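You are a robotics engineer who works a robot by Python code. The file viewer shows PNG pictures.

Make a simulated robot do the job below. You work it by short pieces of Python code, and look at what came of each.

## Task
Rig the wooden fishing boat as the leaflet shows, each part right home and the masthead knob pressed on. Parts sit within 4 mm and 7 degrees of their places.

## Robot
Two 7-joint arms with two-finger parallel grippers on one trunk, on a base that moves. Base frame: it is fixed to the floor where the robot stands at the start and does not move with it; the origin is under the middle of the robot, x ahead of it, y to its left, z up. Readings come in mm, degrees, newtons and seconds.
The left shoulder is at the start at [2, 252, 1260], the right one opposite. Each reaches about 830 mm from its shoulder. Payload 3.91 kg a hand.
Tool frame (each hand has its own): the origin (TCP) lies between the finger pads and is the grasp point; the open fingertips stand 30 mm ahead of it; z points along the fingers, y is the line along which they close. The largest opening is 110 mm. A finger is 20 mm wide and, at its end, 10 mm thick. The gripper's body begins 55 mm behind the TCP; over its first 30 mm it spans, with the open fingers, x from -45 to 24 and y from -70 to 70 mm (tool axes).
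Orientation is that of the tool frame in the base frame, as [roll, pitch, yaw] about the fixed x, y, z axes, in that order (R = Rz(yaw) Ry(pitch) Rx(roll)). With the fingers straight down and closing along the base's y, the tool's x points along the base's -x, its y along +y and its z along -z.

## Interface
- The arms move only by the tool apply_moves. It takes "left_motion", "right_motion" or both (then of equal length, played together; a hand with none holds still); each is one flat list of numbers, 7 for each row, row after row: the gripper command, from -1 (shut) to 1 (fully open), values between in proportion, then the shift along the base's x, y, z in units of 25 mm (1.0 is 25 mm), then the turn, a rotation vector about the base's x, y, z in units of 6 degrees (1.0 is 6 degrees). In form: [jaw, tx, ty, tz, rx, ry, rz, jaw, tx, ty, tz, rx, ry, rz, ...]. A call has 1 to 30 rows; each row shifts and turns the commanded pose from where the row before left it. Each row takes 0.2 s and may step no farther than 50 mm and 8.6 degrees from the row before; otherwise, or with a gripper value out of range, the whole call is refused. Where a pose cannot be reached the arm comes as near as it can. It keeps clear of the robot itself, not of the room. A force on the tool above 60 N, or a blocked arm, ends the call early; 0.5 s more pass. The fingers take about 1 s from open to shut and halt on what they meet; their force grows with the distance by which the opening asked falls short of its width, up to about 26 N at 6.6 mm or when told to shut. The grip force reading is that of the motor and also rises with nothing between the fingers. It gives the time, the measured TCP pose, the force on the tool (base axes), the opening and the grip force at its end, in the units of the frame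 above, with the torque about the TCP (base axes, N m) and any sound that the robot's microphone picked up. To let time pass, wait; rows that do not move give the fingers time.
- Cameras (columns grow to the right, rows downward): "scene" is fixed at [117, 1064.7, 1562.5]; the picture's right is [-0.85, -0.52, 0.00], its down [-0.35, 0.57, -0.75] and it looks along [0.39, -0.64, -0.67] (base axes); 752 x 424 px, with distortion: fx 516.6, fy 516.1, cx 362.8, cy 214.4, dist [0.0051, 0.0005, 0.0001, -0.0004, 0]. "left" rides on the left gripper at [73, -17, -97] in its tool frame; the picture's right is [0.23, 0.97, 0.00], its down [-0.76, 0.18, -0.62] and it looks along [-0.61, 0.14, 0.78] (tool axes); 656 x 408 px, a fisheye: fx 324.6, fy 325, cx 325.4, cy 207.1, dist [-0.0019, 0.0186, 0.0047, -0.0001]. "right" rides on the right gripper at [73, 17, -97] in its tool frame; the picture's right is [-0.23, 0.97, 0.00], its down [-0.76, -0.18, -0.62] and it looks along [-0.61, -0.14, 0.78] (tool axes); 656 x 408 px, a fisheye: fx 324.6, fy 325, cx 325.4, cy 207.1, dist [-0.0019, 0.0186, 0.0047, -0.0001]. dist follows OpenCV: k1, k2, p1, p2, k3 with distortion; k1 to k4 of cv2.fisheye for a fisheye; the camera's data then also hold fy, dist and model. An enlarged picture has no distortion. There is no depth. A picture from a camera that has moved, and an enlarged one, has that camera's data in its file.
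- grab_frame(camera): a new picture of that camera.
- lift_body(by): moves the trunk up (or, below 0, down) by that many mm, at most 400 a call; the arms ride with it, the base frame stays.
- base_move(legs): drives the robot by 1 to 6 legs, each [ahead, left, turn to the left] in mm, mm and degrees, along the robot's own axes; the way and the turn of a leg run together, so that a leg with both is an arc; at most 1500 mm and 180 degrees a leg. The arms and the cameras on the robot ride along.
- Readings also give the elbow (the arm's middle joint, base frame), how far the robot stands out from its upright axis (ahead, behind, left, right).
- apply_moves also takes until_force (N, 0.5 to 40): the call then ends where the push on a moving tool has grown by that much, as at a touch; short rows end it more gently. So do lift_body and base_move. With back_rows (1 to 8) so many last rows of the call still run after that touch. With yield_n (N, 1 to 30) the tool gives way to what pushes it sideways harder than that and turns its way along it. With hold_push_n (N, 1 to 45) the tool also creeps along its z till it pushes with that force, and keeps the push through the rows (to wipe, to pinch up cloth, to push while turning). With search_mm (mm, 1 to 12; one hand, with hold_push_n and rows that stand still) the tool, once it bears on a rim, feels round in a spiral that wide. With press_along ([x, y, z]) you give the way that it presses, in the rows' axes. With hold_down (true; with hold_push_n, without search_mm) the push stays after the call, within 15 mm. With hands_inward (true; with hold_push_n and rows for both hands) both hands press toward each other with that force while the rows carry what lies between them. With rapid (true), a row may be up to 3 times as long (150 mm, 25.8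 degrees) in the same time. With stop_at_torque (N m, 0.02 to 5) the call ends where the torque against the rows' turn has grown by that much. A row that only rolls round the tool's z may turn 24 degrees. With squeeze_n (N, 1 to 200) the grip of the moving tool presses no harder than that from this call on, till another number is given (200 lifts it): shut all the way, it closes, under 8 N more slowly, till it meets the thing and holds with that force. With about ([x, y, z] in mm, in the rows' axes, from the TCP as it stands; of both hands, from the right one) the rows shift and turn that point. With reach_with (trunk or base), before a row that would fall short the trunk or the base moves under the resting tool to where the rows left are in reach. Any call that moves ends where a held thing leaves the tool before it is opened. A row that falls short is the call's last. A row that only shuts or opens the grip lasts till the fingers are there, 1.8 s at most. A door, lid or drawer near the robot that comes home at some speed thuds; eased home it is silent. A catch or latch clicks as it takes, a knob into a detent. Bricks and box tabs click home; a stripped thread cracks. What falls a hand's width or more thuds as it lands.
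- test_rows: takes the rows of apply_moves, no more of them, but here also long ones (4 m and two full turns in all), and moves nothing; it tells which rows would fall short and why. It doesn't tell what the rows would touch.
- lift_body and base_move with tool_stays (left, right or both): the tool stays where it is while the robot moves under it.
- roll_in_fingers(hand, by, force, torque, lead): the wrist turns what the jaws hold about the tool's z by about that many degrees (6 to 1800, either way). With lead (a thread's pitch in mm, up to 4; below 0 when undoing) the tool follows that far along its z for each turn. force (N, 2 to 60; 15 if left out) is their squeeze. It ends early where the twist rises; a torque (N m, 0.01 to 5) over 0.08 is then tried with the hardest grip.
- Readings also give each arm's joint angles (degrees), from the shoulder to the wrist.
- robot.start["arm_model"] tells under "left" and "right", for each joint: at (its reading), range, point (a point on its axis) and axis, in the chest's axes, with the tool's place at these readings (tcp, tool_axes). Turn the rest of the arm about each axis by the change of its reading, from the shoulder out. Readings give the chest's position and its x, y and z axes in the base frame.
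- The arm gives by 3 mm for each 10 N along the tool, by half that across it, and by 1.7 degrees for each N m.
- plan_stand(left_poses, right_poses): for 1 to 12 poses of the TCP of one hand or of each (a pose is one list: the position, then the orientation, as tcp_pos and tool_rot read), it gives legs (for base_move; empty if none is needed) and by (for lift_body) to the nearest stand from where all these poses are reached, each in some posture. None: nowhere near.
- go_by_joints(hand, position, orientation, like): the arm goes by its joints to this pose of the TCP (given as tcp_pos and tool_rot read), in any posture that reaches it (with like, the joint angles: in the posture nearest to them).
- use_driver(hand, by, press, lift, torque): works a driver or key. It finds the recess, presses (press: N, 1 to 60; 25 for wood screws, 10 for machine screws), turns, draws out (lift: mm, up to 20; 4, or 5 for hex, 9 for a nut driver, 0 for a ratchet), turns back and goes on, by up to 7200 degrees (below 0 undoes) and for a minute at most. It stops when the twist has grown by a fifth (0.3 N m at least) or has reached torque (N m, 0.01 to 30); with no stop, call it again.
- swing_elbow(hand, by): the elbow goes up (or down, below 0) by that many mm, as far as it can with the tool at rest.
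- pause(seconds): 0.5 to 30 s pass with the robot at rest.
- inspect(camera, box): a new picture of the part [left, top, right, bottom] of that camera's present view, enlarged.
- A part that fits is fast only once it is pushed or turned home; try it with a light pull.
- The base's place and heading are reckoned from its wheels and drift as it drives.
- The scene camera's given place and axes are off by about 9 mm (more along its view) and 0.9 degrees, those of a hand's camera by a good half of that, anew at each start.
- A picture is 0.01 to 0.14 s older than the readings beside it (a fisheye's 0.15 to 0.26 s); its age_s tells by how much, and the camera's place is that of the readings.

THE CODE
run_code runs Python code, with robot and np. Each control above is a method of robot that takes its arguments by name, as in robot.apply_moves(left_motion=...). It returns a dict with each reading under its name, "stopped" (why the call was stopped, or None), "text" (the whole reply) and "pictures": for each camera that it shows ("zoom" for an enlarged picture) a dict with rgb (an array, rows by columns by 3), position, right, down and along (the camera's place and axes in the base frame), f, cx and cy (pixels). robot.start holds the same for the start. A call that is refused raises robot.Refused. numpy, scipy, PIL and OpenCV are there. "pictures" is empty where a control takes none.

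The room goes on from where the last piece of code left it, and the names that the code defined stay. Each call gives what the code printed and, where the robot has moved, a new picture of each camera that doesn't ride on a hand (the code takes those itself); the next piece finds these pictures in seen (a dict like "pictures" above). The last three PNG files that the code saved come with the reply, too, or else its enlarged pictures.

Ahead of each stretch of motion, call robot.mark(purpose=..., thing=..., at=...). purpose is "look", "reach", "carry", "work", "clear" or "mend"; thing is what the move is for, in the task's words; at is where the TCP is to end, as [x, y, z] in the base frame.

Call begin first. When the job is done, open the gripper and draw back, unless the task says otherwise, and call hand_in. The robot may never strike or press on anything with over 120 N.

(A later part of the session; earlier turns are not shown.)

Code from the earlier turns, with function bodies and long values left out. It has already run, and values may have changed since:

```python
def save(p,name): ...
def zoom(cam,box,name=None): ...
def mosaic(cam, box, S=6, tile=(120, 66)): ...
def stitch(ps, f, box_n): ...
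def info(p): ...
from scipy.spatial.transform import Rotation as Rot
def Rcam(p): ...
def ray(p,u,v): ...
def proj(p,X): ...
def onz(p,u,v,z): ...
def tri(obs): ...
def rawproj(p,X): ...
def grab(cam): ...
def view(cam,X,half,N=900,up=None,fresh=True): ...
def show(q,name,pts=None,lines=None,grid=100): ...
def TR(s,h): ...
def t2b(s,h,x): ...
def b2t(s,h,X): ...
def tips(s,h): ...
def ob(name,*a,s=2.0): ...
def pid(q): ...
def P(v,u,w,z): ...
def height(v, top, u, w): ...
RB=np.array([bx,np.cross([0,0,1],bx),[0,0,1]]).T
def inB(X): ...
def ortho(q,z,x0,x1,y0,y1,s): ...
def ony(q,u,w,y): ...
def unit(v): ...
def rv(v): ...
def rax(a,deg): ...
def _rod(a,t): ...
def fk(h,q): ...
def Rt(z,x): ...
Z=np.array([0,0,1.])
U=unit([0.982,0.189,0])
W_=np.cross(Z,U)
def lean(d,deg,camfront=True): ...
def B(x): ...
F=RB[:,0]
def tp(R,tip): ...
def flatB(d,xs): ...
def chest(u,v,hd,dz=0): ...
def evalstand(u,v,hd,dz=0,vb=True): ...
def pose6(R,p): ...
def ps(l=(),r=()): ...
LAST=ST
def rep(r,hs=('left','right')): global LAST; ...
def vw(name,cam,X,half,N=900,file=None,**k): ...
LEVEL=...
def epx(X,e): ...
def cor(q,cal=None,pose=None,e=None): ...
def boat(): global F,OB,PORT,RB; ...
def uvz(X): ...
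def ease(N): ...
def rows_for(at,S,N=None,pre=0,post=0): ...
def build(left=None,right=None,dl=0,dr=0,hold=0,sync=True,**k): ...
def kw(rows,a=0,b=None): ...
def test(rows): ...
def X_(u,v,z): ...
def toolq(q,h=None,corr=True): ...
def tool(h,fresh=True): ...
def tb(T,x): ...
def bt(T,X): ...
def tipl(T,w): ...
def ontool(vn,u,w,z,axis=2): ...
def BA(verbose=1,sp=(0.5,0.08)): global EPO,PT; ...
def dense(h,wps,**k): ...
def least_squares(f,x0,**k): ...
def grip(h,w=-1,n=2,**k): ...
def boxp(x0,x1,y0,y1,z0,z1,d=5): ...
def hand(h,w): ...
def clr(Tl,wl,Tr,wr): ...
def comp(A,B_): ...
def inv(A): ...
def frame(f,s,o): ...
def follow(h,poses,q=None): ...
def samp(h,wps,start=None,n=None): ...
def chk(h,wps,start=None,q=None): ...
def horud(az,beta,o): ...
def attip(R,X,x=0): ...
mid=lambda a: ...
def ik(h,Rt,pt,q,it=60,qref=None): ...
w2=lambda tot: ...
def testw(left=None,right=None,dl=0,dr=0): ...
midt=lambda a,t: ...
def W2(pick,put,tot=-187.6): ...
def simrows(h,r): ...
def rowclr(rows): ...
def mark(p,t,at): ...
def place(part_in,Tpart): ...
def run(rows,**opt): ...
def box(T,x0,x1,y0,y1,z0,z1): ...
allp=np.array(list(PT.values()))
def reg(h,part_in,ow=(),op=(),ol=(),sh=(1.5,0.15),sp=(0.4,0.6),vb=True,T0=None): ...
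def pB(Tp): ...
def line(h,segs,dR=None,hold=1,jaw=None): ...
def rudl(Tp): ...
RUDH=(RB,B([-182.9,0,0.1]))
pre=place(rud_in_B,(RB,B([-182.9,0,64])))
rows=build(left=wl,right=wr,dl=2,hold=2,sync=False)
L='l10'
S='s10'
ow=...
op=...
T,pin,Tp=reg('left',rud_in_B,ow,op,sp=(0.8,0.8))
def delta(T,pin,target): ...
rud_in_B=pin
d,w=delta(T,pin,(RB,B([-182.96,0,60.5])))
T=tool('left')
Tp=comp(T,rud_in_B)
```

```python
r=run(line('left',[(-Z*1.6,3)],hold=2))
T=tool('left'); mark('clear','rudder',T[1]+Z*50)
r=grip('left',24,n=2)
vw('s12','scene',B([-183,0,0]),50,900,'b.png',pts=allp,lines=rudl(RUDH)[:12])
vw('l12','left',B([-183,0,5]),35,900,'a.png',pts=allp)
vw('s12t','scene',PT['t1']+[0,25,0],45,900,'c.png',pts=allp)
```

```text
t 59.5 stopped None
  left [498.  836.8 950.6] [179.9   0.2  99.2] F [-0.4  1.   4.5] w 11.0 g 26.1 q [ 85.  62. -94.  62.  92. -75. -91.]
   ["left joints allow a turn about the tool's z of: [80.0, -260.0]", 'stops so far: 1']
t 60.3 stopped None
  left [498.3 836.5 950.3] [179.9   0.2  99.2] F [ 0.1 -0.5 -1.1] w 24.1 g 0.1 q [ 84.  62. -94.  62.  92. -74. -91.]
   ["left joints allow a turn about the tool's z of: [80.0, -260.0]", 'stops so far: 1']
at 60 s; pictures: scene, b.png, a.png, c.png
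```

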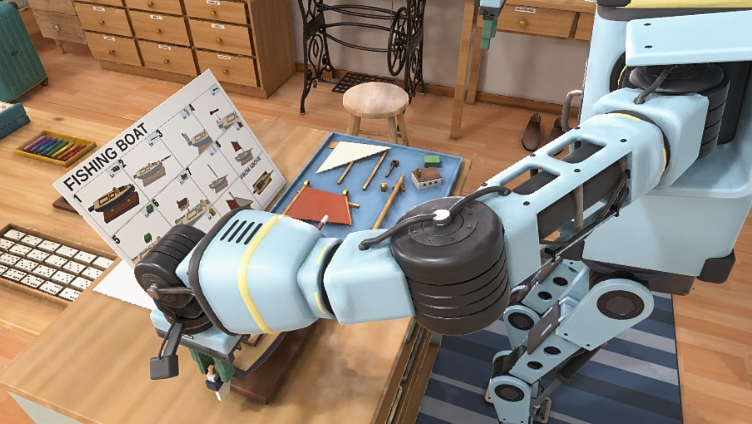

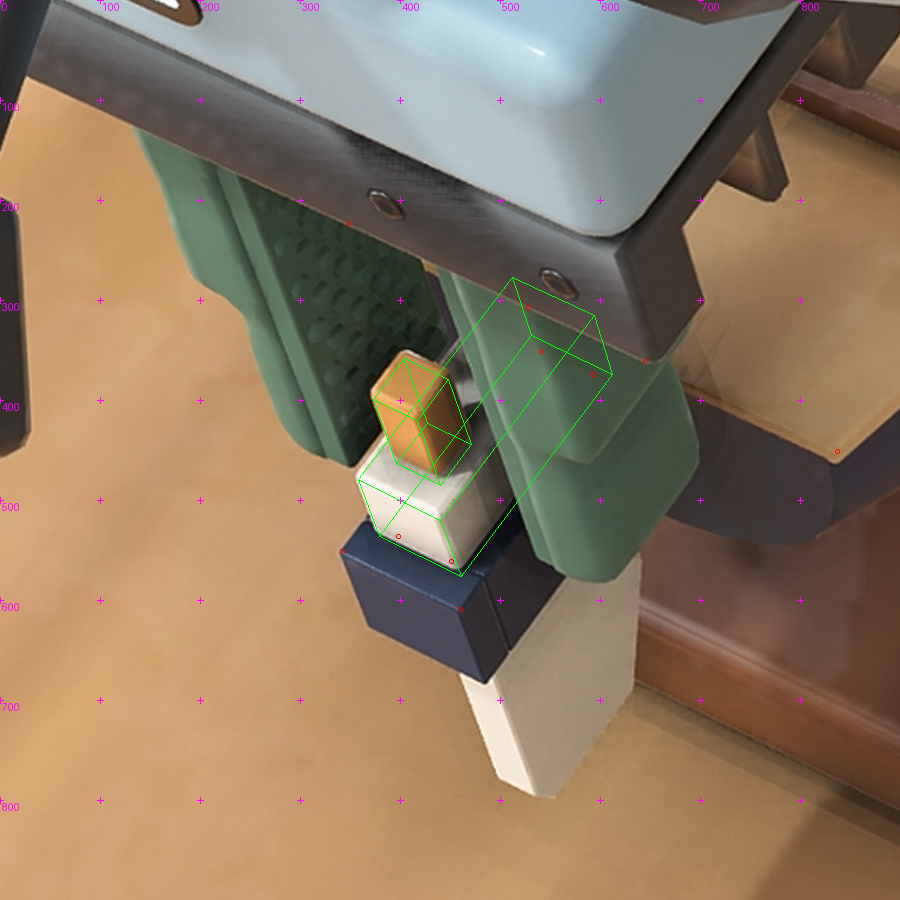

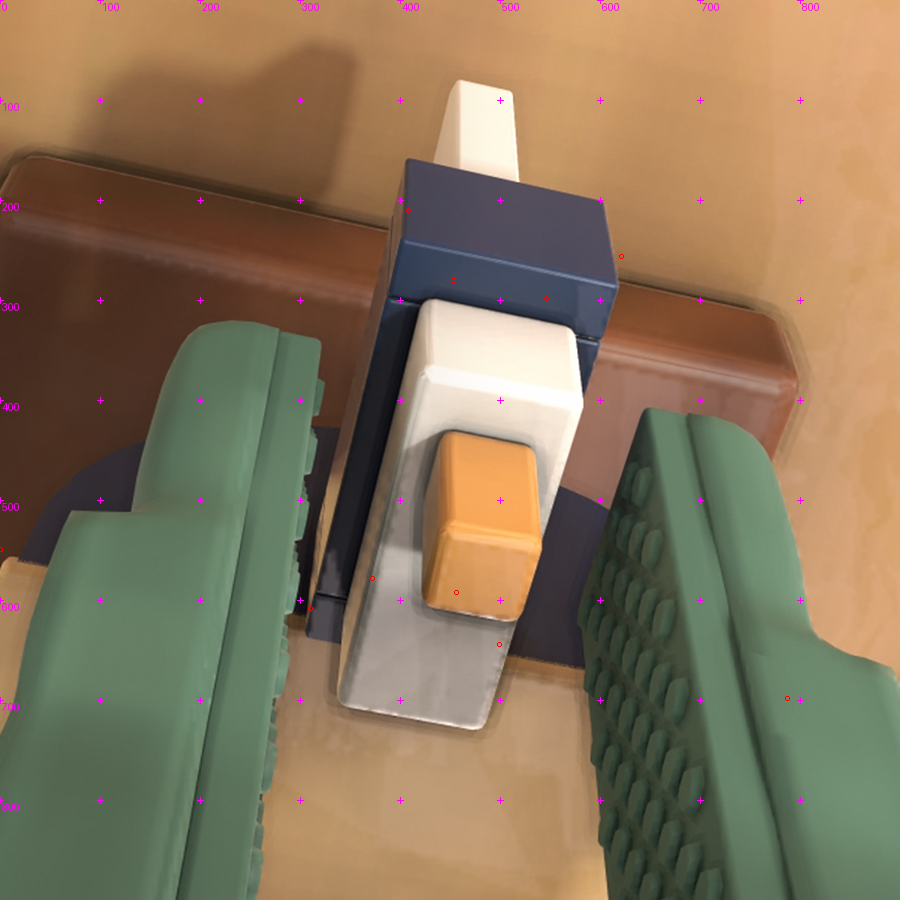

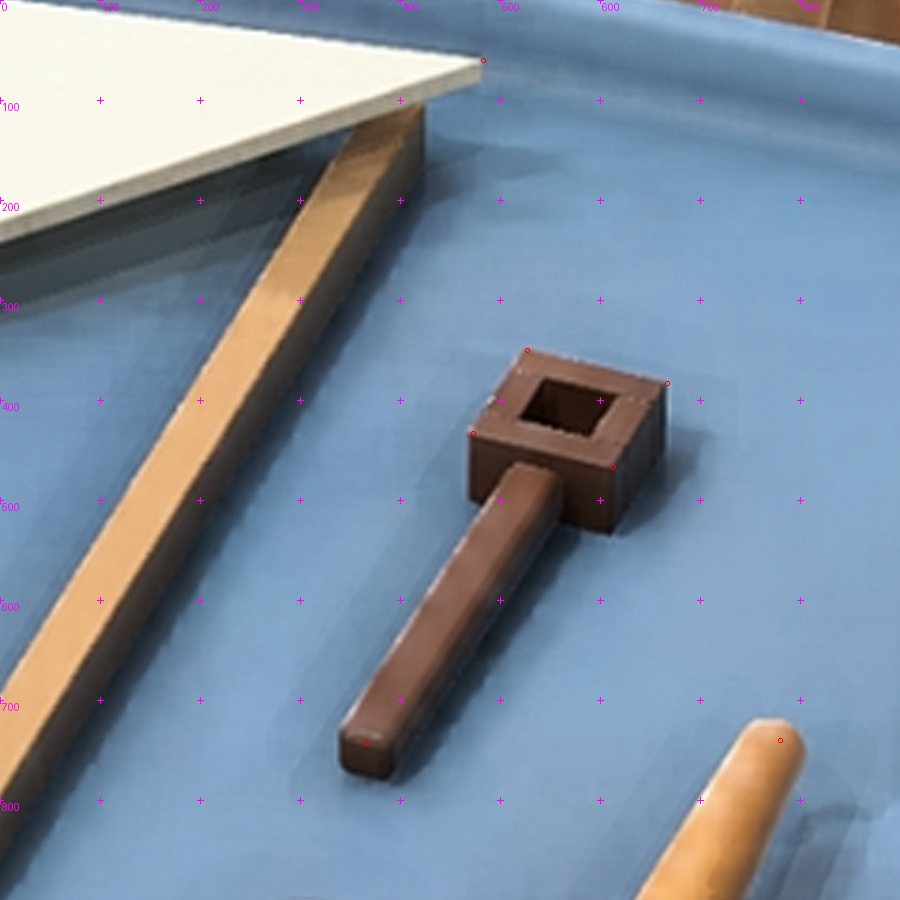

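```python
L='l10'
ob('tr3',L,516,217);ob('tr4',L,722,262);ob('rs3',L,562,288);ob('rs4',L,648,307);ob('tr2',L,421,638)
ob('t3','l8',160,286,'l9',186,221,'s12t',470,432,s=3);ob('t4','l8',192,329,'l9',219,264,'s12t',527,348,s=3);ob('t1','l8',142,384,'l9',175,312,'s12t',667,383,s=3);ob('t2','l8',103,340,'l9',139,267,'s12t',614,466,s=3)
ob('jhead','l8',334,385,'l9',351,307,'s12t',483,59);ob('H1','l9',113,565)
BA(1,sp=(0.9,0.07)); boat()
for n in ['t1','t2','t3','t4','ttip','jhead','H1','H2','H3','H4','cA','cB','cC','cD','knob']: print(n,uvz(PT[n]))
print('tiller head bottom',height('s12t',PT['t2'],612,534),height('s12t',PT['t3'],470,499),'tip bottom',height('s12t',PT['ttip'],366,779))
FL=np.mean([height('s_tray2',PT['cD'],454,620),height('s_tray2',PT['H4'],517,361),height('s_main',PT['jb11'],812,353)]); print('floor',FL)
for u,w in [(546,379),(616,395),(590,436),(520,419)]: print('hole',uvz(P('s12t',u,w,PT['t1'][2])))
```

```text
scene [ 7.1   5.14 -4.37  0.52 -0.78  0.28] sd [1.09 1.03 1.43 0.06 0.06 0.08]
left [-0.14 -2.63  1.53 -0.1  -0.13 -0.05] sd [0.26 0.26 0.33 0.09 0.09 0.07]
right [ -1.46   0.58 -10.25   0.24  -0.3    0.36] sd [0.28 0.28 0.36 0.09 0.08 0.07]
EPO [ 0.21 -0.01 -0.09] rms 0.5314105451520739 tips 0.7631439610405657
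left [ 235.3  450.  1239.1] [-0.08  0.06 -0.3  -0.02 -0.01 -0.04]
left [ 281.7  684.2 1238.2] [-0.27 -0.12  0.55  0.   -0.01  0.02]
left [ 463.   400.6 1091.8] [ 0.96  0.92 -0.61  0.04 -0.01  0.03]
left [ 469.5  906.3 1112.8] [-0.43 -0.12 -0.23  0.    0.01 -0.01]
left [ 484.7  385.9 1069.7] [-0.01  0.31 -0.7   0.03  0.   -0.  ]
left [491.8 372.9 999.5] [-0.06  0.36  0.41  0.02  0.06 -0.04]
left [ 527.9  542.8 1071.1] [-0.26  0.14 -0.19  0.    0.    0.03]
right [ 358.1   20.4 1181.2] [ 0.13  0.04  0.81 -0.   -0.04  0.03]
right [431.8 321.3 993.6] [-0.66 -0.94  0.07 -0.01  0.03 -0.01]
right [ 481.6  284.4 1182.7] [-1.36 -0.74 -1.04 -0.06  0.07  0.01]
mb1 [578.2 337.5 830.9] [[1.0, 1.0], [-1.0, 1.0], [6.0, 1.0], [1.0, 0.0], [-0.0, -2.0], [-0.0, -1.0]]
boat [526.24 657.07 918.32] -80.95704972964622
t1 [600.18  37.2  832.46]
t2 [600.69  53.27 832.51]
t3 [616.18  51.98 832.1 ]
t4 [615.53  36.44 832.41]
ttip [610.97  99.99 828.2 ]
jhead [632.4    0.61 841.62]
H1 [546.51   5.26 839.13]
H2 [513.36  -6.56 839.14]
H3 [504.46  19.68 839.14]
H4 [537.31  31.29 839.09]
cA [553.47  87.   847.56]
cB [510.46  51.89 847.57]
cC [483.5   85.42 847.58]
cD [525.92 120.54 847.53]
knob [600.82 147.18 835.72]
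tiller head bottom 824.2618866910323 823.8653043290869 tip bottom 823.6680729562548
floor 824.425382270592
hole [612.    40.87 832.46]
hole [604.44  41.07 832.46]
hole [604.7   48.8  832.46]
hole [612.27  48.45 832.46]
at 60 s; pictures: none, as the robot has not moved
```

```python
allp=np.array(list(PT.values()))
th=np.mean([PT[n] for n in ('t1','t2','t3','t4')],0); td=unit((th-PT['ttip'])*[1,1,0]); print(uvz(td))
Rtl=lean(td,20); g=th-td*22; g[2]=824.6+3.4; pick=attip(Rtl,g)
T=tool('left')
def yawed(R,a): return rax(Z,a)@R
wl=[(T[0],T[1]+Z*48,None,25),(lean(-U,0),X_(600,400,1060),18),(Rtl,pick[1]+Z*75+W_*20,16),(Rtl,pick[1]+Z*24,16,18)]
rows=build(left=wl,hold=2,w=8.4,v=44); test(rows); S_=rowclr(rows)
print([np.round(inB(tb(l[:2],[0,0,30]))).tolist() for l in S_['left'][::2]])
testw(left=[w[:2] for w in wl]+[pick])
```

```text
[-0.05 -1.    0.  ]
31 rows: every row is in reach
hand clearance [863, 860, 841, 813, 779, 744, 712, 682, 653, 627, 602, 579, 555, 525, 497, 468, 433, 400, 370, 343, 320, 301, 285, 266, 253, 248, 246, 246, 246, 246, 246]
[[-181.0, 0.0, 9.0], [-164.0, -2.0, 45.0], [-115.0, -7.0, 62.0], [-56.0, -14.0, 73.0], [2.0, -20.0, 84.0], [60.0, -27.0, 95.0], [119.0, -33.0, 105.0], [176.0, -35.0, 98.0], [234.0, -32.0, 76.0], [291.0, -29.0, 53.0], [349.0, -26.0, 29.0], [407.0, -21.0, 6.0], [453.0, -18.0, -19.0], [473.0, -16.0, -50.0], [480.0, -16.0, -66.0], [480.0, -16.0, -66.0]]
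every row is in reach
at 60 s; pictures: scene
```

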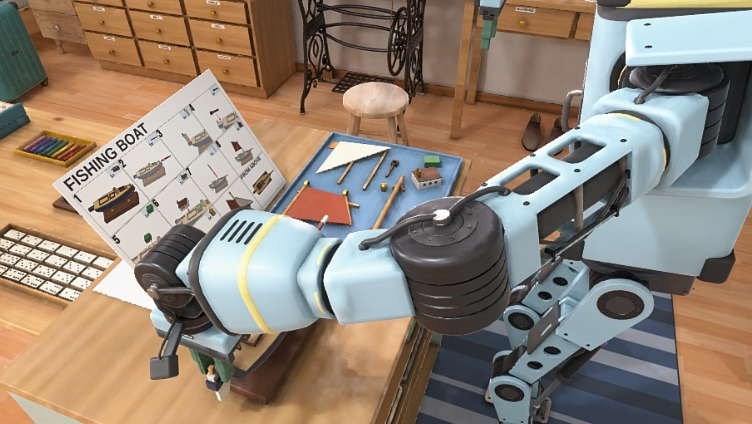

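```python
mark('reach','tiller',pick[1]); r=run(rows)
T=tool('left'); vw('l13','left',th-td*12,45,1100,'a.png',pts=allp,lines=tipl(T,16))
vw('s13','scene',B([-183,0,5]),40,800,'b.png',pts=allp,lines=rudl(RUDH)[:12])
vw('l13j','left',X_(720,40,828),90,1100,'c.png',pts=allp)
```

```text
t 66.8 stopped None
  left [585.7 192.4 882.4] [-179.6  -20.   -82. ] F [-0.3  0.5  0.3] w 17.0 g 0.1 q [ 74.   4. -92.  70.  78. -60. 153.]
   ["left joints allow a turn about the tool's z of: [320.0, -20.0]", 'stops so far: 1']
at 67 s; pictures: scene, a.png, b.png, c.png
```

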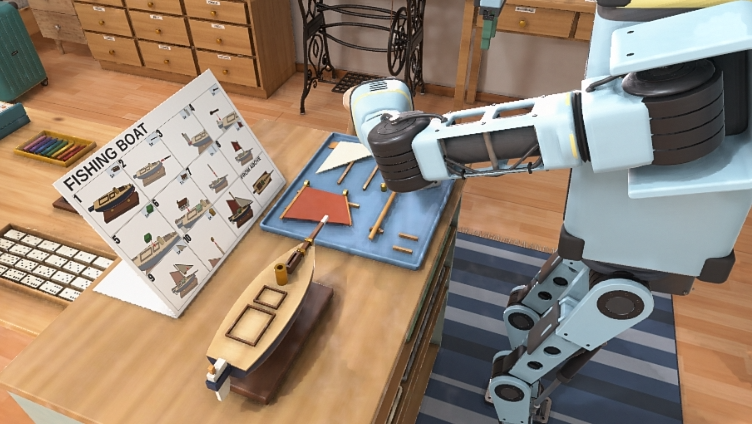

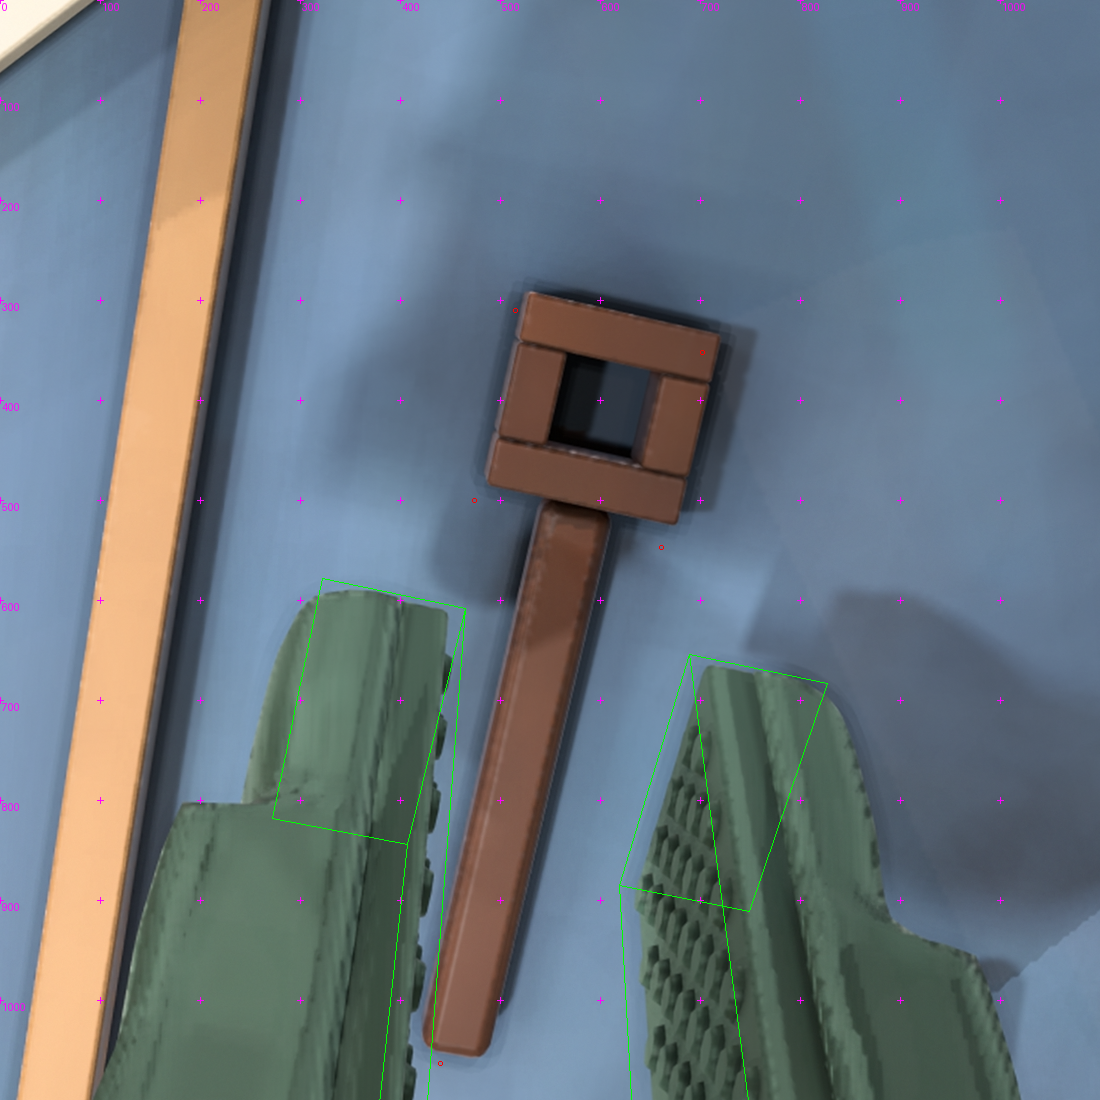

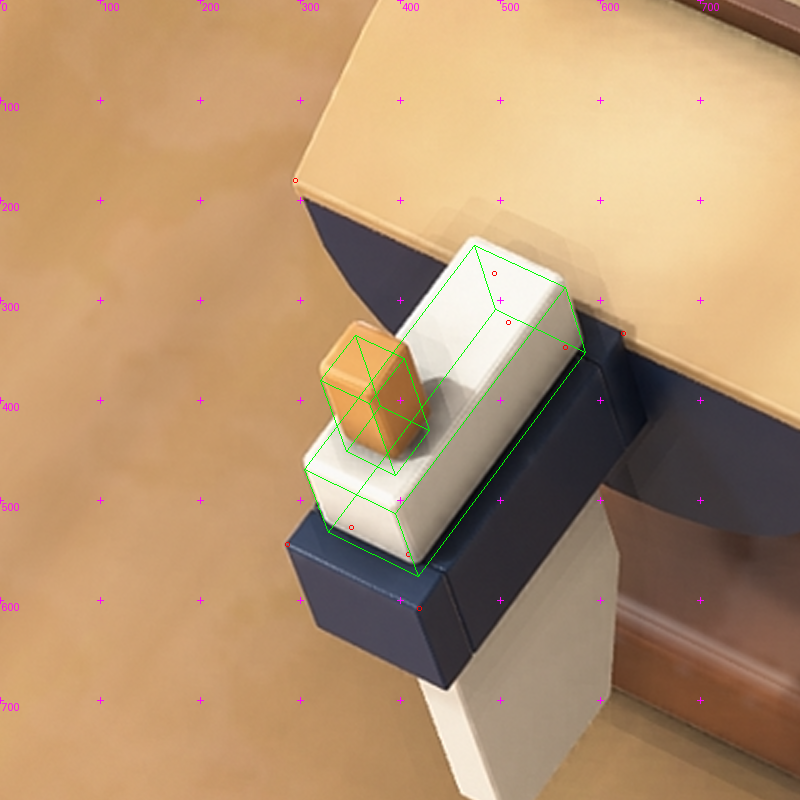

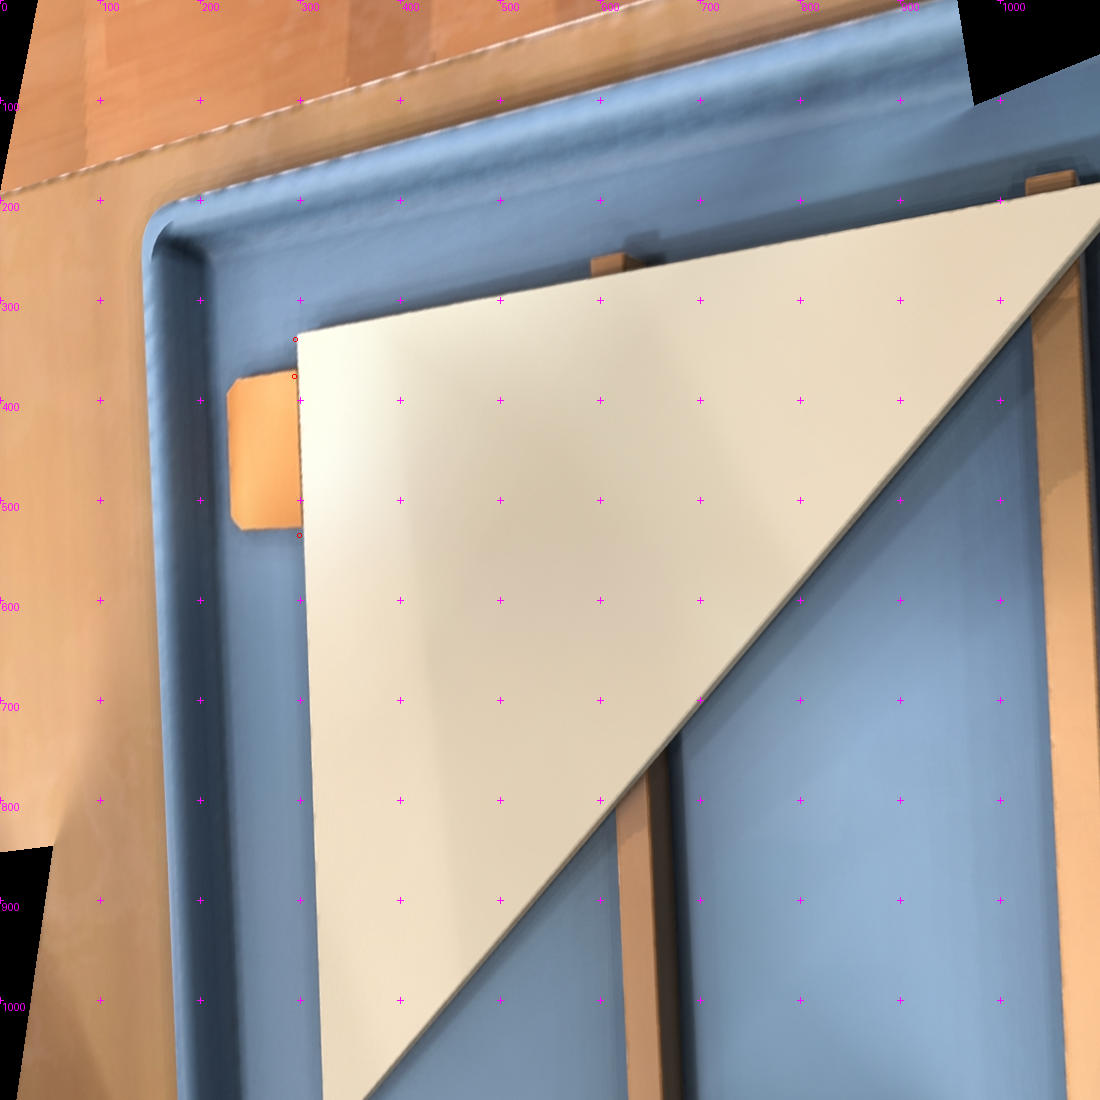

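```python
vw('l13c','left',X_(520,55,840),75,1200,'a.png',pts=allp)
```

```text
at 67 s; pictures: a.png
```

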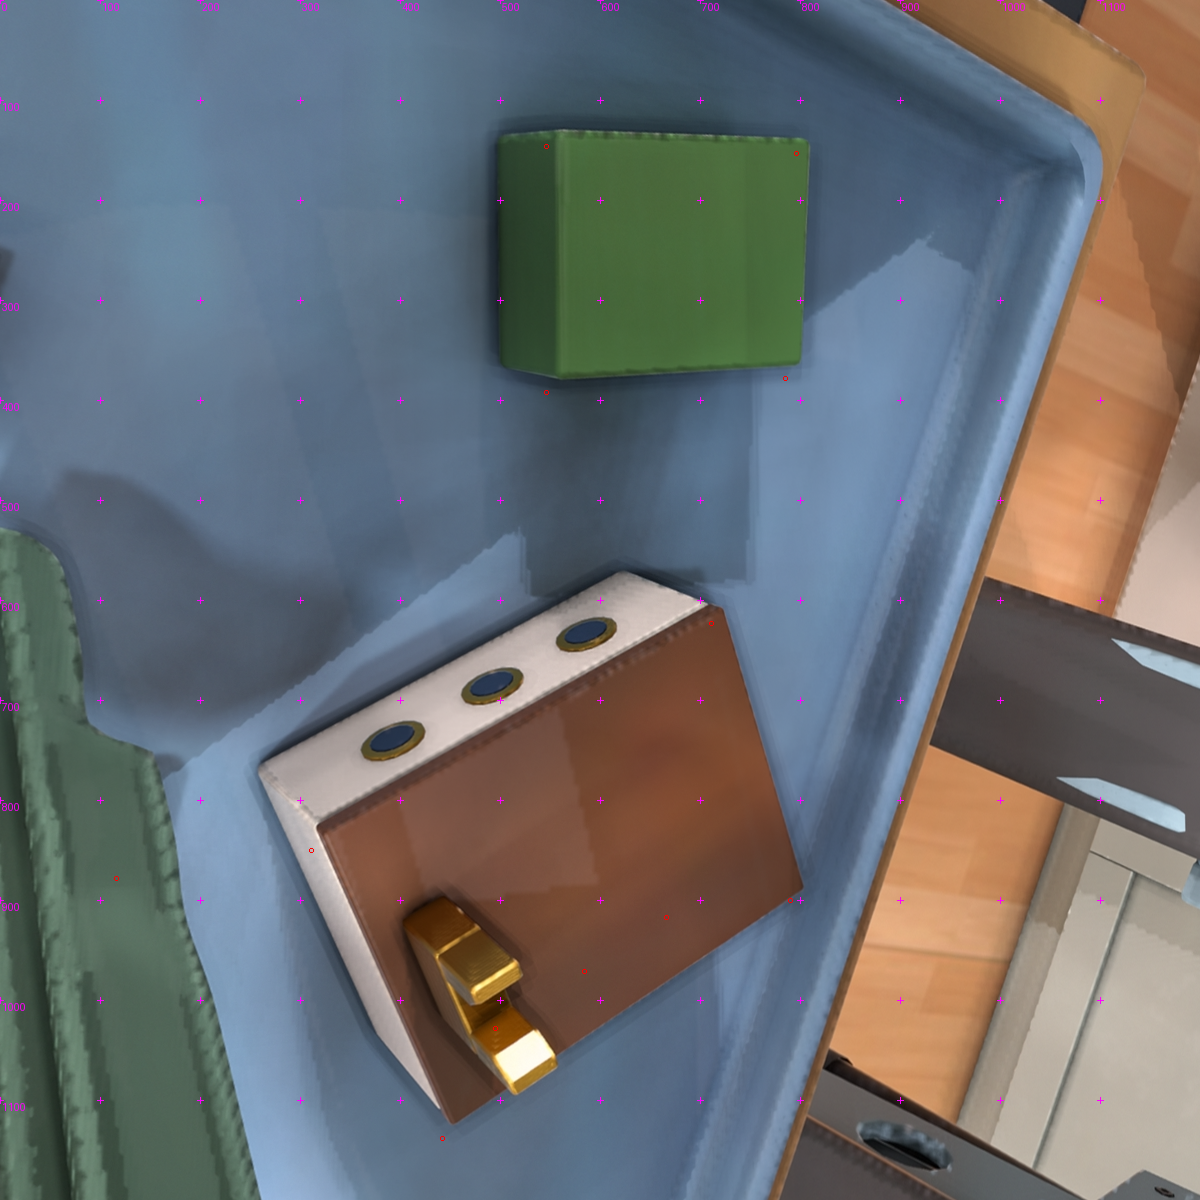

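```python
L='l13c'
ob('H1',L,559,130,s=3);ob('H2',L,809,139,s=3);ob('H3',L,800,364,s=3);ob('H4',L,559,378,s=3);ob('cA',L,324,834,s=3);ob('cB',L,723,610,s=3);ob('cC',L,804,888,s=3);ob('cD',L,455,1125,s=3)
L='l13'
ob('t4',L,527,290,s=3);ob('t1',L,721,334,s=3);ob('t2',L,678,525,s=3);ob('t3',L,486,482,s=3)
L='l13j'
ob('jclew',L,297,334);ob('jtab1',L,297,370);ob('jtab2',L,302,527);ob('jtab3',L,227,394,'r1j',508,980,'s_jib',111,291);ob('jtab4',L,231,518,'r1j',607,962,'s_jib',72,339,s=3)
BA(1,sp=(1.0,0.07)); boat(); allp=np.array(list(PT.values()))
for n in ['t1','t2','t3','t4','ttip','jhead','jclew','jtack','jtab1','jtab2','jtab3','jtab4','jb21','H1','cA']: print(n,uvz(PT[n]))
FL=np.mean([height('s_tray2',PT['cD'],454,620),height('s_tray2',PT['H4'],517,361),height('s12t',PT['t2'],612,534),height('l13c',PT['H4'],500,366),height('l13c',PT['cA'],257,768)]); print('floor',FL)
T=tool('left'); print(uvz(tb(T,[0,0,30])))
th=np.mean([PT[n] for n in ('t1','t2','t3','t4')],0); tt=P('l13',457,1046,829.6); td=unit((th-tt)*[1,1,0]); print(uvz(td),uvz(tt),uvz(unit(PT['t1']+PT['t4']-PT['t2']-PT['t3'])))
```

```text
scene [ 7.16  5.37 -4.56  0.54 -0.77  0.29] sd [1.05 0.99 1.45 0.06 0.06 0.08]
left [-0.03 -2.65  1.6  -0.11 -0.17 -0.02] sd [0.25 0.26 0.33 0.09 0.08 0.07]
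right [ -1.51   0.68 -10.24   0.28  -0.29   0.37] sd [0.27 0.27 0.36 0.09 0.08 0.07]
EPO [ 0.11 -0.34 -0.07] rms 0.5279931419306841 tips 0.7672049573096708
left [ 235.3  450.  1239.1] [-0.12  0.2  -0.18 -0.01 -0.   -0.02]
left [ 281.7  684.2 1238.2] [-0.47 -0.1   0.6  -0.01 -0.    0.03]
left [ 463.   400.6 1091.8] [ 0.98  0.77 -0.51  0.03 -0.01  0.02]
left [ 469.5  906.3 1112.8] [-0.45 -0.13 -0.28  0.    0.01 -0.01]
left [ 484.7  385.9 1069.7] [-0.02  0.13 -0.6   0.02  0.   -0.  ]
left [491.8 372.9 999.5] [-0.1   0.12  0.42  0.02  0.07 -0.03]
left [ 527.9  542.8 1071.1] [-0.35 -0.01 -0.14 -0.    0.    0.03]
left [604.9 158.5 996.8] [ 0.32  1.52 -0.43  0.02 -0.03 -0.05]
right [ 358.1   20.4 1181.2] [ 0.14 -0.27  0.9  -0.01 -0.05  0.02]
right [431.8 321.3 993.6] [-0.79 -1.22  0.11 -0.    0.03 -0.02]
right [ 481.6  284.4 1182.7] [-1.27 -1.11 -1.02 -0.06  0.08  0.02]
mb1 [578.1 337.3 830.9] [[1.0, 1.0], [-1.0, 1.0], [6.0, 1.0], [1.0, 0.0], [-0.0, -2.0], [-0.0, -1.0]]
boat [526.2  656.95 918.22] -80.97039175572453
t1 [599.89  37.09 832.7 ]
t2 [600.54  52.83 832.4 ]
t3 [616.1   51.76 832.15]
t4 [615.44  36.19 832.43]
ttip [610.83  99.7  828.2 ]
jhead [632.26   0.25 841.6 ]
jclew [771.26  -2.16 827.53]
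jtack [773.45 146.4  827.62]
jtab1 [772.13   4.32 827.1 ]
jtab2 [772.65  33.33 827.11]
jtab3 [791.28   6.58 825.5 ]
jtab4 [791.83  30.37 825.39]
jb21 [708.66 164.64 831.02]
H1 [546.4    4.8  839.04]
cA [553.43  86.54 847.42]
floor 824.214624012274
[609.95  68.84 851.96]
[-0.05 -1.    0.  ] [610.74  99.1  829.6 ] [-0.04 -1.    0.02]
at 67 s; pictures: none, as the robot has not moved
```

```python
def goto(h,T,target,segs=((0.7,3),(0.3,4)),hold=1,jaw=None,**opt):
    d=target[1]-T[1]; w=np.degrees(Rot.from_matrix(target[0]@T[0].T).as_rotvec())
    return run(line(h,[(d*f,n) for f,n in segs],dR=w,hold=hold,jaw=jaw),**opt)
Rtl=lean(td,20); g=th-td*22; g[2]=824.9+3.4; pick=attip(Rtl,g)
r=goto('left',T,pick,segs=((0.8,4),(0.2,3)),until_force=4)
if not r['stopped']:
    grip('left',n=3)
    T=tool('left'); print(uvz(tb(T,[0,0,30]))); vw('l14','left',tb(T,[15,0,35]),30,1000,'a.png',pts=allp,lines=tipl(T,LAST['left_gripper_width']))
```

```text
t 68.6 stopped None
  left [585.3 188.9 857.8] [-180.   -20.1  -81.7] F [-0.3 -0.8  0.1] w 17.0 g 0.1 q [ 71.   2. -92.  66.  78. -59. 150.]
   ["left joints allow a turn about the tool's z of: [320.0, -20.0]", 'stops so far: 1']
t 70.0 stopped None
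  left [585.6 188.6 857.8] [-180.   -20.2  -81.7] F [-0.1  0.8 -0.5] w 4.8 g 26.0 q [ 71.   2. -92.  66.  78. -59. 150.]
   ["left joints allow a turn about the tool's z of: [320.0, -20.0]", 'stops so far: 1']
[609.74  65.08 828.12]
at 70 s; pictures: scene, a.png
```

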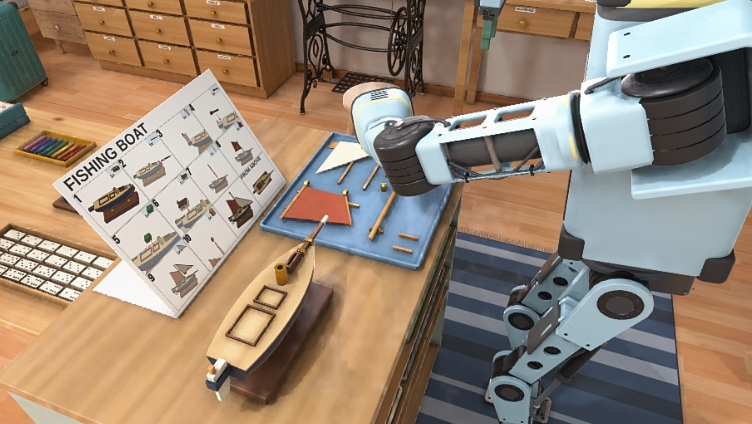

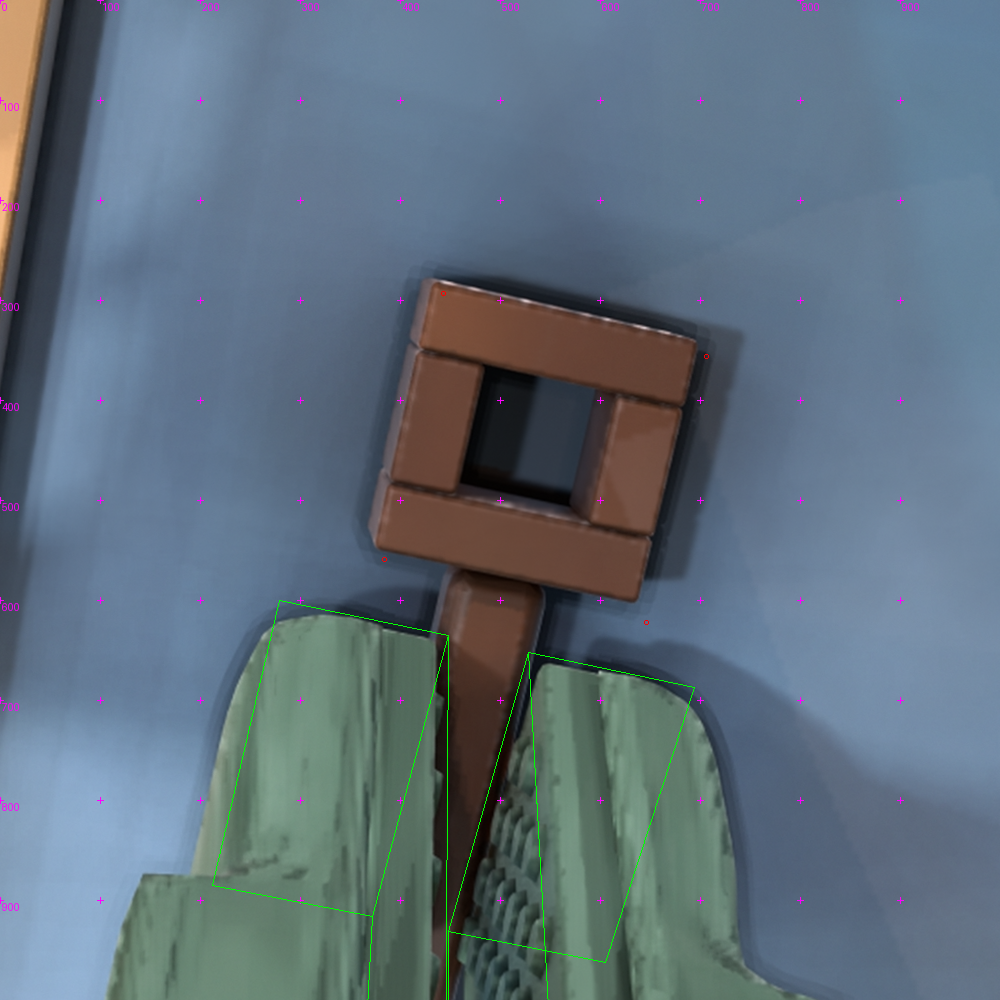

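```python
c=[P('l14',u,w,832.4) for u,w in [(431,280),(697,338),(638,602),(375,548)]]; print([round(np.linalg.norm(c[i]-c[i-1]),2) for i in range(4)])
fdir=unit(c[2]+c[3]-c[0]-c[1]); fdir=unit(fdir-Z*0.02); til_in=comp(inv(T),frame(fdir,Z,np.mean(c,0)-Z*8.3)); print(til_in)
L='l12'
ob('tr3',L,402,242,s=3);ob('tr4',L,617,286,s=3);ob('tr2',L,305,637,s=3)
ob('pg1',L,441,532,'s13',368,392,s=3);ob('pg2',L,541,551,'s13',320,370,s=3);ob('pg3',L,521,623,'s13',354,319,s=3);ob('pg4',L,421,605,'s13',404,340,s=3)
ob('rd1',L,424,372,'s13',396,503,s=3);ob('rd2',L,584,406,'s13',302,462,s=3);ob('rd3',L,484,731,'s13',473,234,s=3);ob('rd4',L,337,705,'s13',566,278,s=3)
LEVEL+=[['pg1','pg2','pg3','pg4'],['rd1','rd2','rd3','rd4']]
BA(0,sp=(1.0,0.07)); boat(); allp=np.array(list(PT.values()))
for n in ['pg1','pg2','pg3','pg4','rd1','rd2','rd3','rd4']: print(n,inB(PT[n]))
peg=inB(np.mean([PT['pg%d'%i] for i in (1,2,3,4)],0)); print(peg)
pre=place(til_in,(RB,B(peg+[0,0,5.5])))
wl=[(T[0],T[1]+Z*45,None,25),(lean(-U,0),X_(600,400,1060)),(pre[0],pre[1]+Z*28+F*10),(pre[0],pre[1],None,12)]
rows=build(left=wl,hold=2,w=8.4,v=44); test(rows); S_=rowclr(rows)
print([np.round(inB(comp(l[:2],til_in)[1])).tolist() for l in S_['left'][::2]])
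```

```text
[np.float64(15.62), np.float64(15.68), np.float64(15.63), np.float64(15.58)]
(array([[-0.95,  0.01,  0.33],
       [ 0.01,  1.  , -0.  ],
       [-0.33,  0.  , -0.95]]), array([18.76, -0.01, 41.15]))
boat [526.17 656.7  918.44] -80.97464586995437
pg1 [-193.95   -3.07   25.81]
pg2 [-193.96    3.36   25.77]
pg3 [-187.88    3.59   25.76]
pg4 [-187.79   -2.98   25.8 ]
rd1 [-197.49   -5.26   11.88]
rd2 [-197.6     6.22   11.88]
rd3 [-167.23    6.4    11.86]
rd4 [-167.22   -5.29   11.88]
[-190.9     0.22   25.79]
30 rows: every row is in reach
hand clearance [250, 246, 252, 267, 284, 302, 325, 352, 382, 417, 454, 488, 516, 544, 566, 582, 599, 618, 640, 663, 683, 704, 728, 749, 764, 773, 776, 777, 777, 777]
[[503.0, -16.0, -87.0], [482.0, -19.0, -46.0], [425.0, -29.0, -15.0], [359.0, -38.0, 13.0], [292.0, -46.0, 40.0], [224.0, -51.0, 68.0], [157.0, -54.0, 91.0], [95.0, -50.0, 94.0], [35.0, -43.0, 86.0], [-25.0, -34.0, 79.0], [-83.0, -22.0, 72.0], [-140.0, -10.0, 65.0], [-178.0, -1.0, 52.0], [-190.0, 0.0, 34.0], [-191.0, 0.0, 31.0]]
at 70 s; pictures: scene
```

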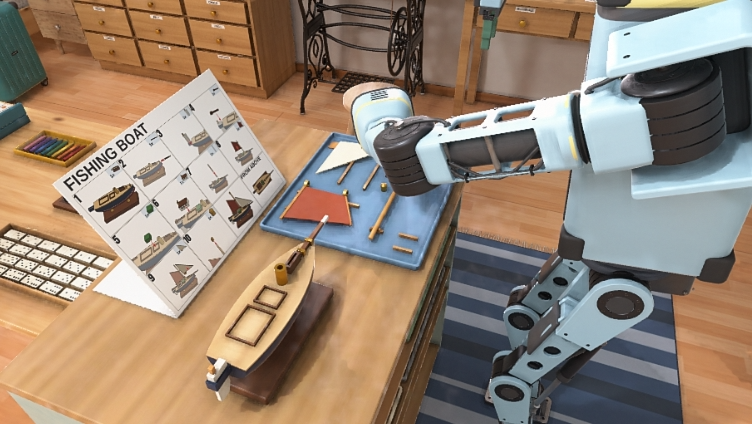

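```python
mark('carry','tiller',pre[1]); r=run(rows)
T=tool('left'); Tp=comp(T,til_in); pB(Tp)
def till(Tp): return box(Tp,-7.8,7.8,-7.8,7.8,0,8.3)+[tb(Tp,[[-3.8,-3.8,8.3],[3.8,-3.8,8.3],[3.8,3.8,8.3],[-3.8,3.8,8.3],[-3.8,-3.8,8.3]])]
vw('l15','left',B([-190,0,25]),30,1000,'a.png',pts=allp,lines=till(Tp))
vw('s15','scene',B([-183,0,20]),40,900,'b.png',pts=allp,lines=till(Tp))
```

```text
t 76.1 stopped None
  left [501.  814.6 984.2] [179.6 -19.   98.3] F [-0.6  0.4 -0.8] w 4.8 g 25.5 q [  94.   63. -103.   80.   72.  -80.  -71.]
   ["left joints allow a turn about the tool's z of: [100.0, -240.0]", 'stops so far: 1']
part in boat: pos [-191.23    0.62   32.07] rot [ 0.38  0.09 -0.26]
at 76 s; pictures: scene, a.png, b.png
```

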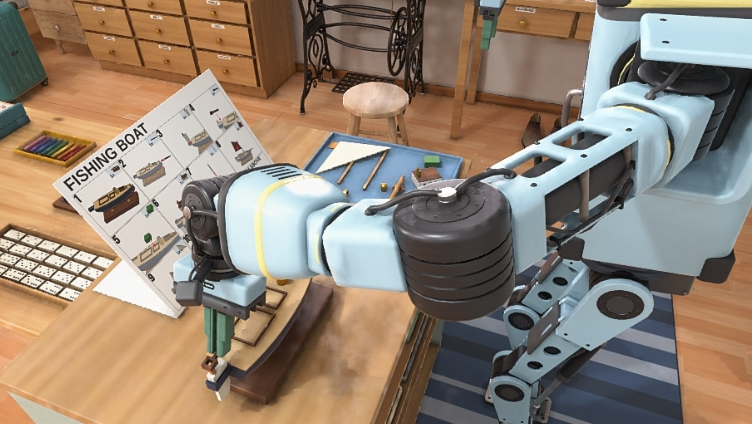

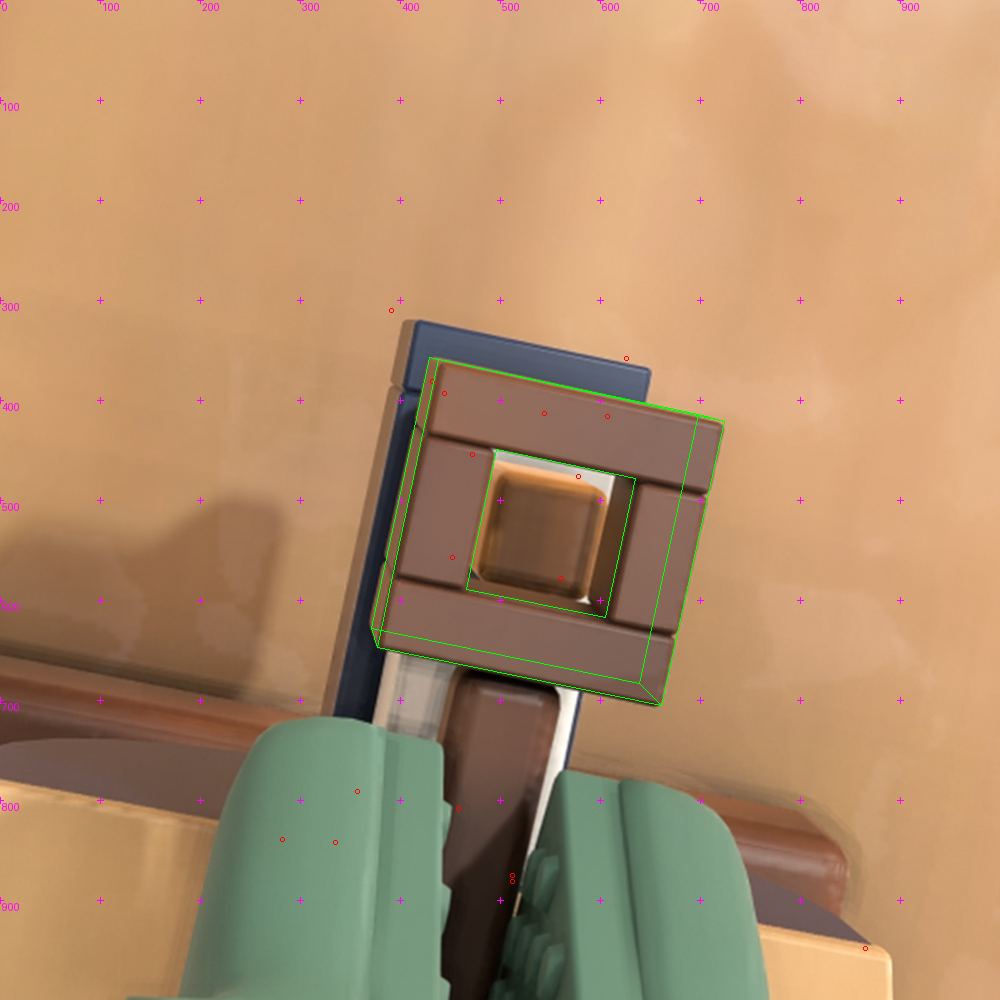

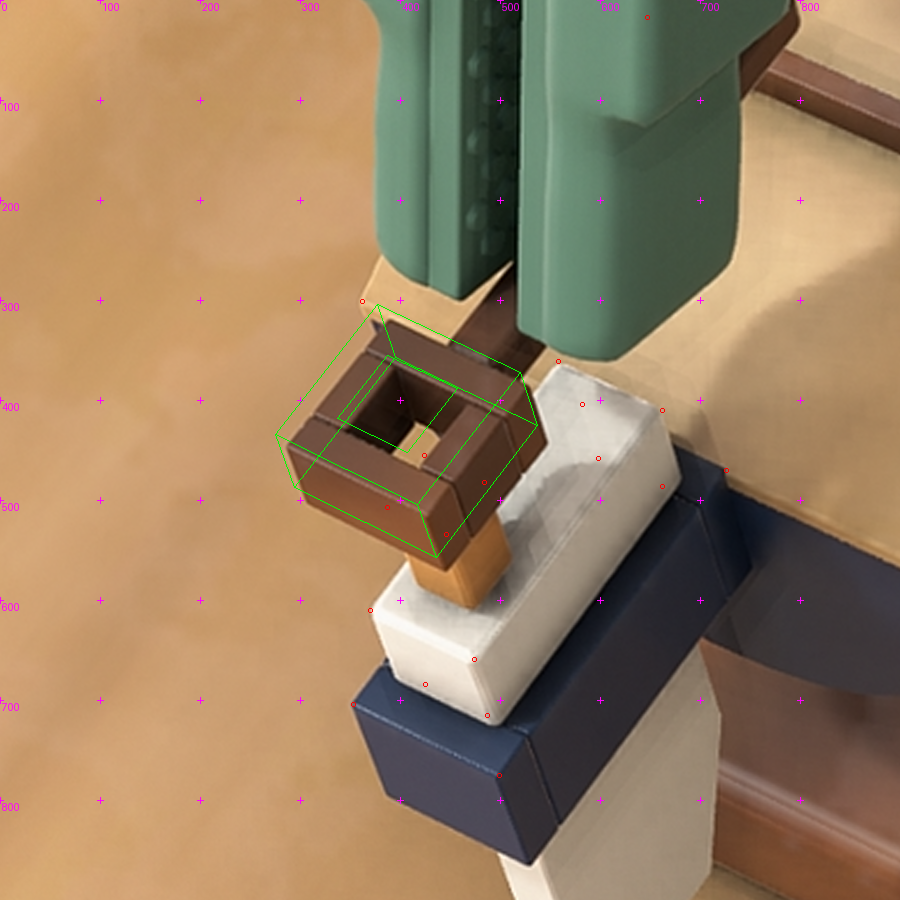

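```python
L='l15';S='s15'
ow=[(L,415,320,'tr3'),(L,651,369,'tr4'),(L,891,957,'dk2'),(L,543,535,B(peg))]
op=[(L,437,362,[-7.8,-7.8,8.3]),(L,724,423,[-7.8,7.8,8.3]),(L,661,706,[7.8,7.8,8.3]),(L,378,647,[7.8,-7.8,8.3]),(S,286,449,[-7.8,7.8,8.3]),(S,427,519,[-7.8,-7.8,8.3]),(S,386,319,[7.8,7.8,8.3]),(S,529,388,[7.8,-7.8,8.3]),(S,445,571,[-7.8,-7.8,0]),(S,547,441,[7.8,-7.8,0]),(S,305,501,[-7.8,7.8,0])]
T,pin,Tp=reg('left',til_in,ow,op); pB(Tp); til_in=pin
d,w=delta(T,pin,(RB,B(peg+[0,0,1.5]))); print(RB.T@d,w)
mark('carry','tiller',place(pin,(RB,B([peg[0],peg[1],11.9])))[1])
r=run(line('left',[(d,3),(-Z*4.5,5),(-Z*9,4),(-Z*2.5,5)],dR=w,hold=2),until_force=3)
TILH=(RB,B([peg[0],peg[1],11.9]))
vw('s16','scene',B([-183,0,15]),40,900,'b.png',pts=allp,lines=till(TILH))
```

```text
hand corr [-1.67  0.52 -0.18 -0.28  0.1  -0.11] in-hand corr [-0.02  0.05  0.02  0.13  0.27 -0.03] other [0. 0. 0.] 
res px [0, 3, -2, 1, -2, 2, -1, -2, 3, -2, 1, -1, 1, 0, 0, 1, 0, 0, 2, 0, 2, -1, 2, -1, 2, 1, 1, -1, 0, 0]
part in boat: pos [-191.87   -0.93   31.76] rot [ 0.37  0.1  -0.4 ]
[ 0.92  1.58 -4.42] [-0.16  0.35  0.4 ]
t 80.1 stopped None
  left [502.  813.9 965.3] [179.8 -19.3  99. ] F [ 0.2 -0.5  3.5] w 4.8 g 26.0 q [  91.   62. -103.   78.   72.  -78.  -70.]
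   ["left joints allow a turn about the tool's z of: [100.0, -240.0]", 'stops so far: 1']
at 80 s; pictures: scene, b.png
```

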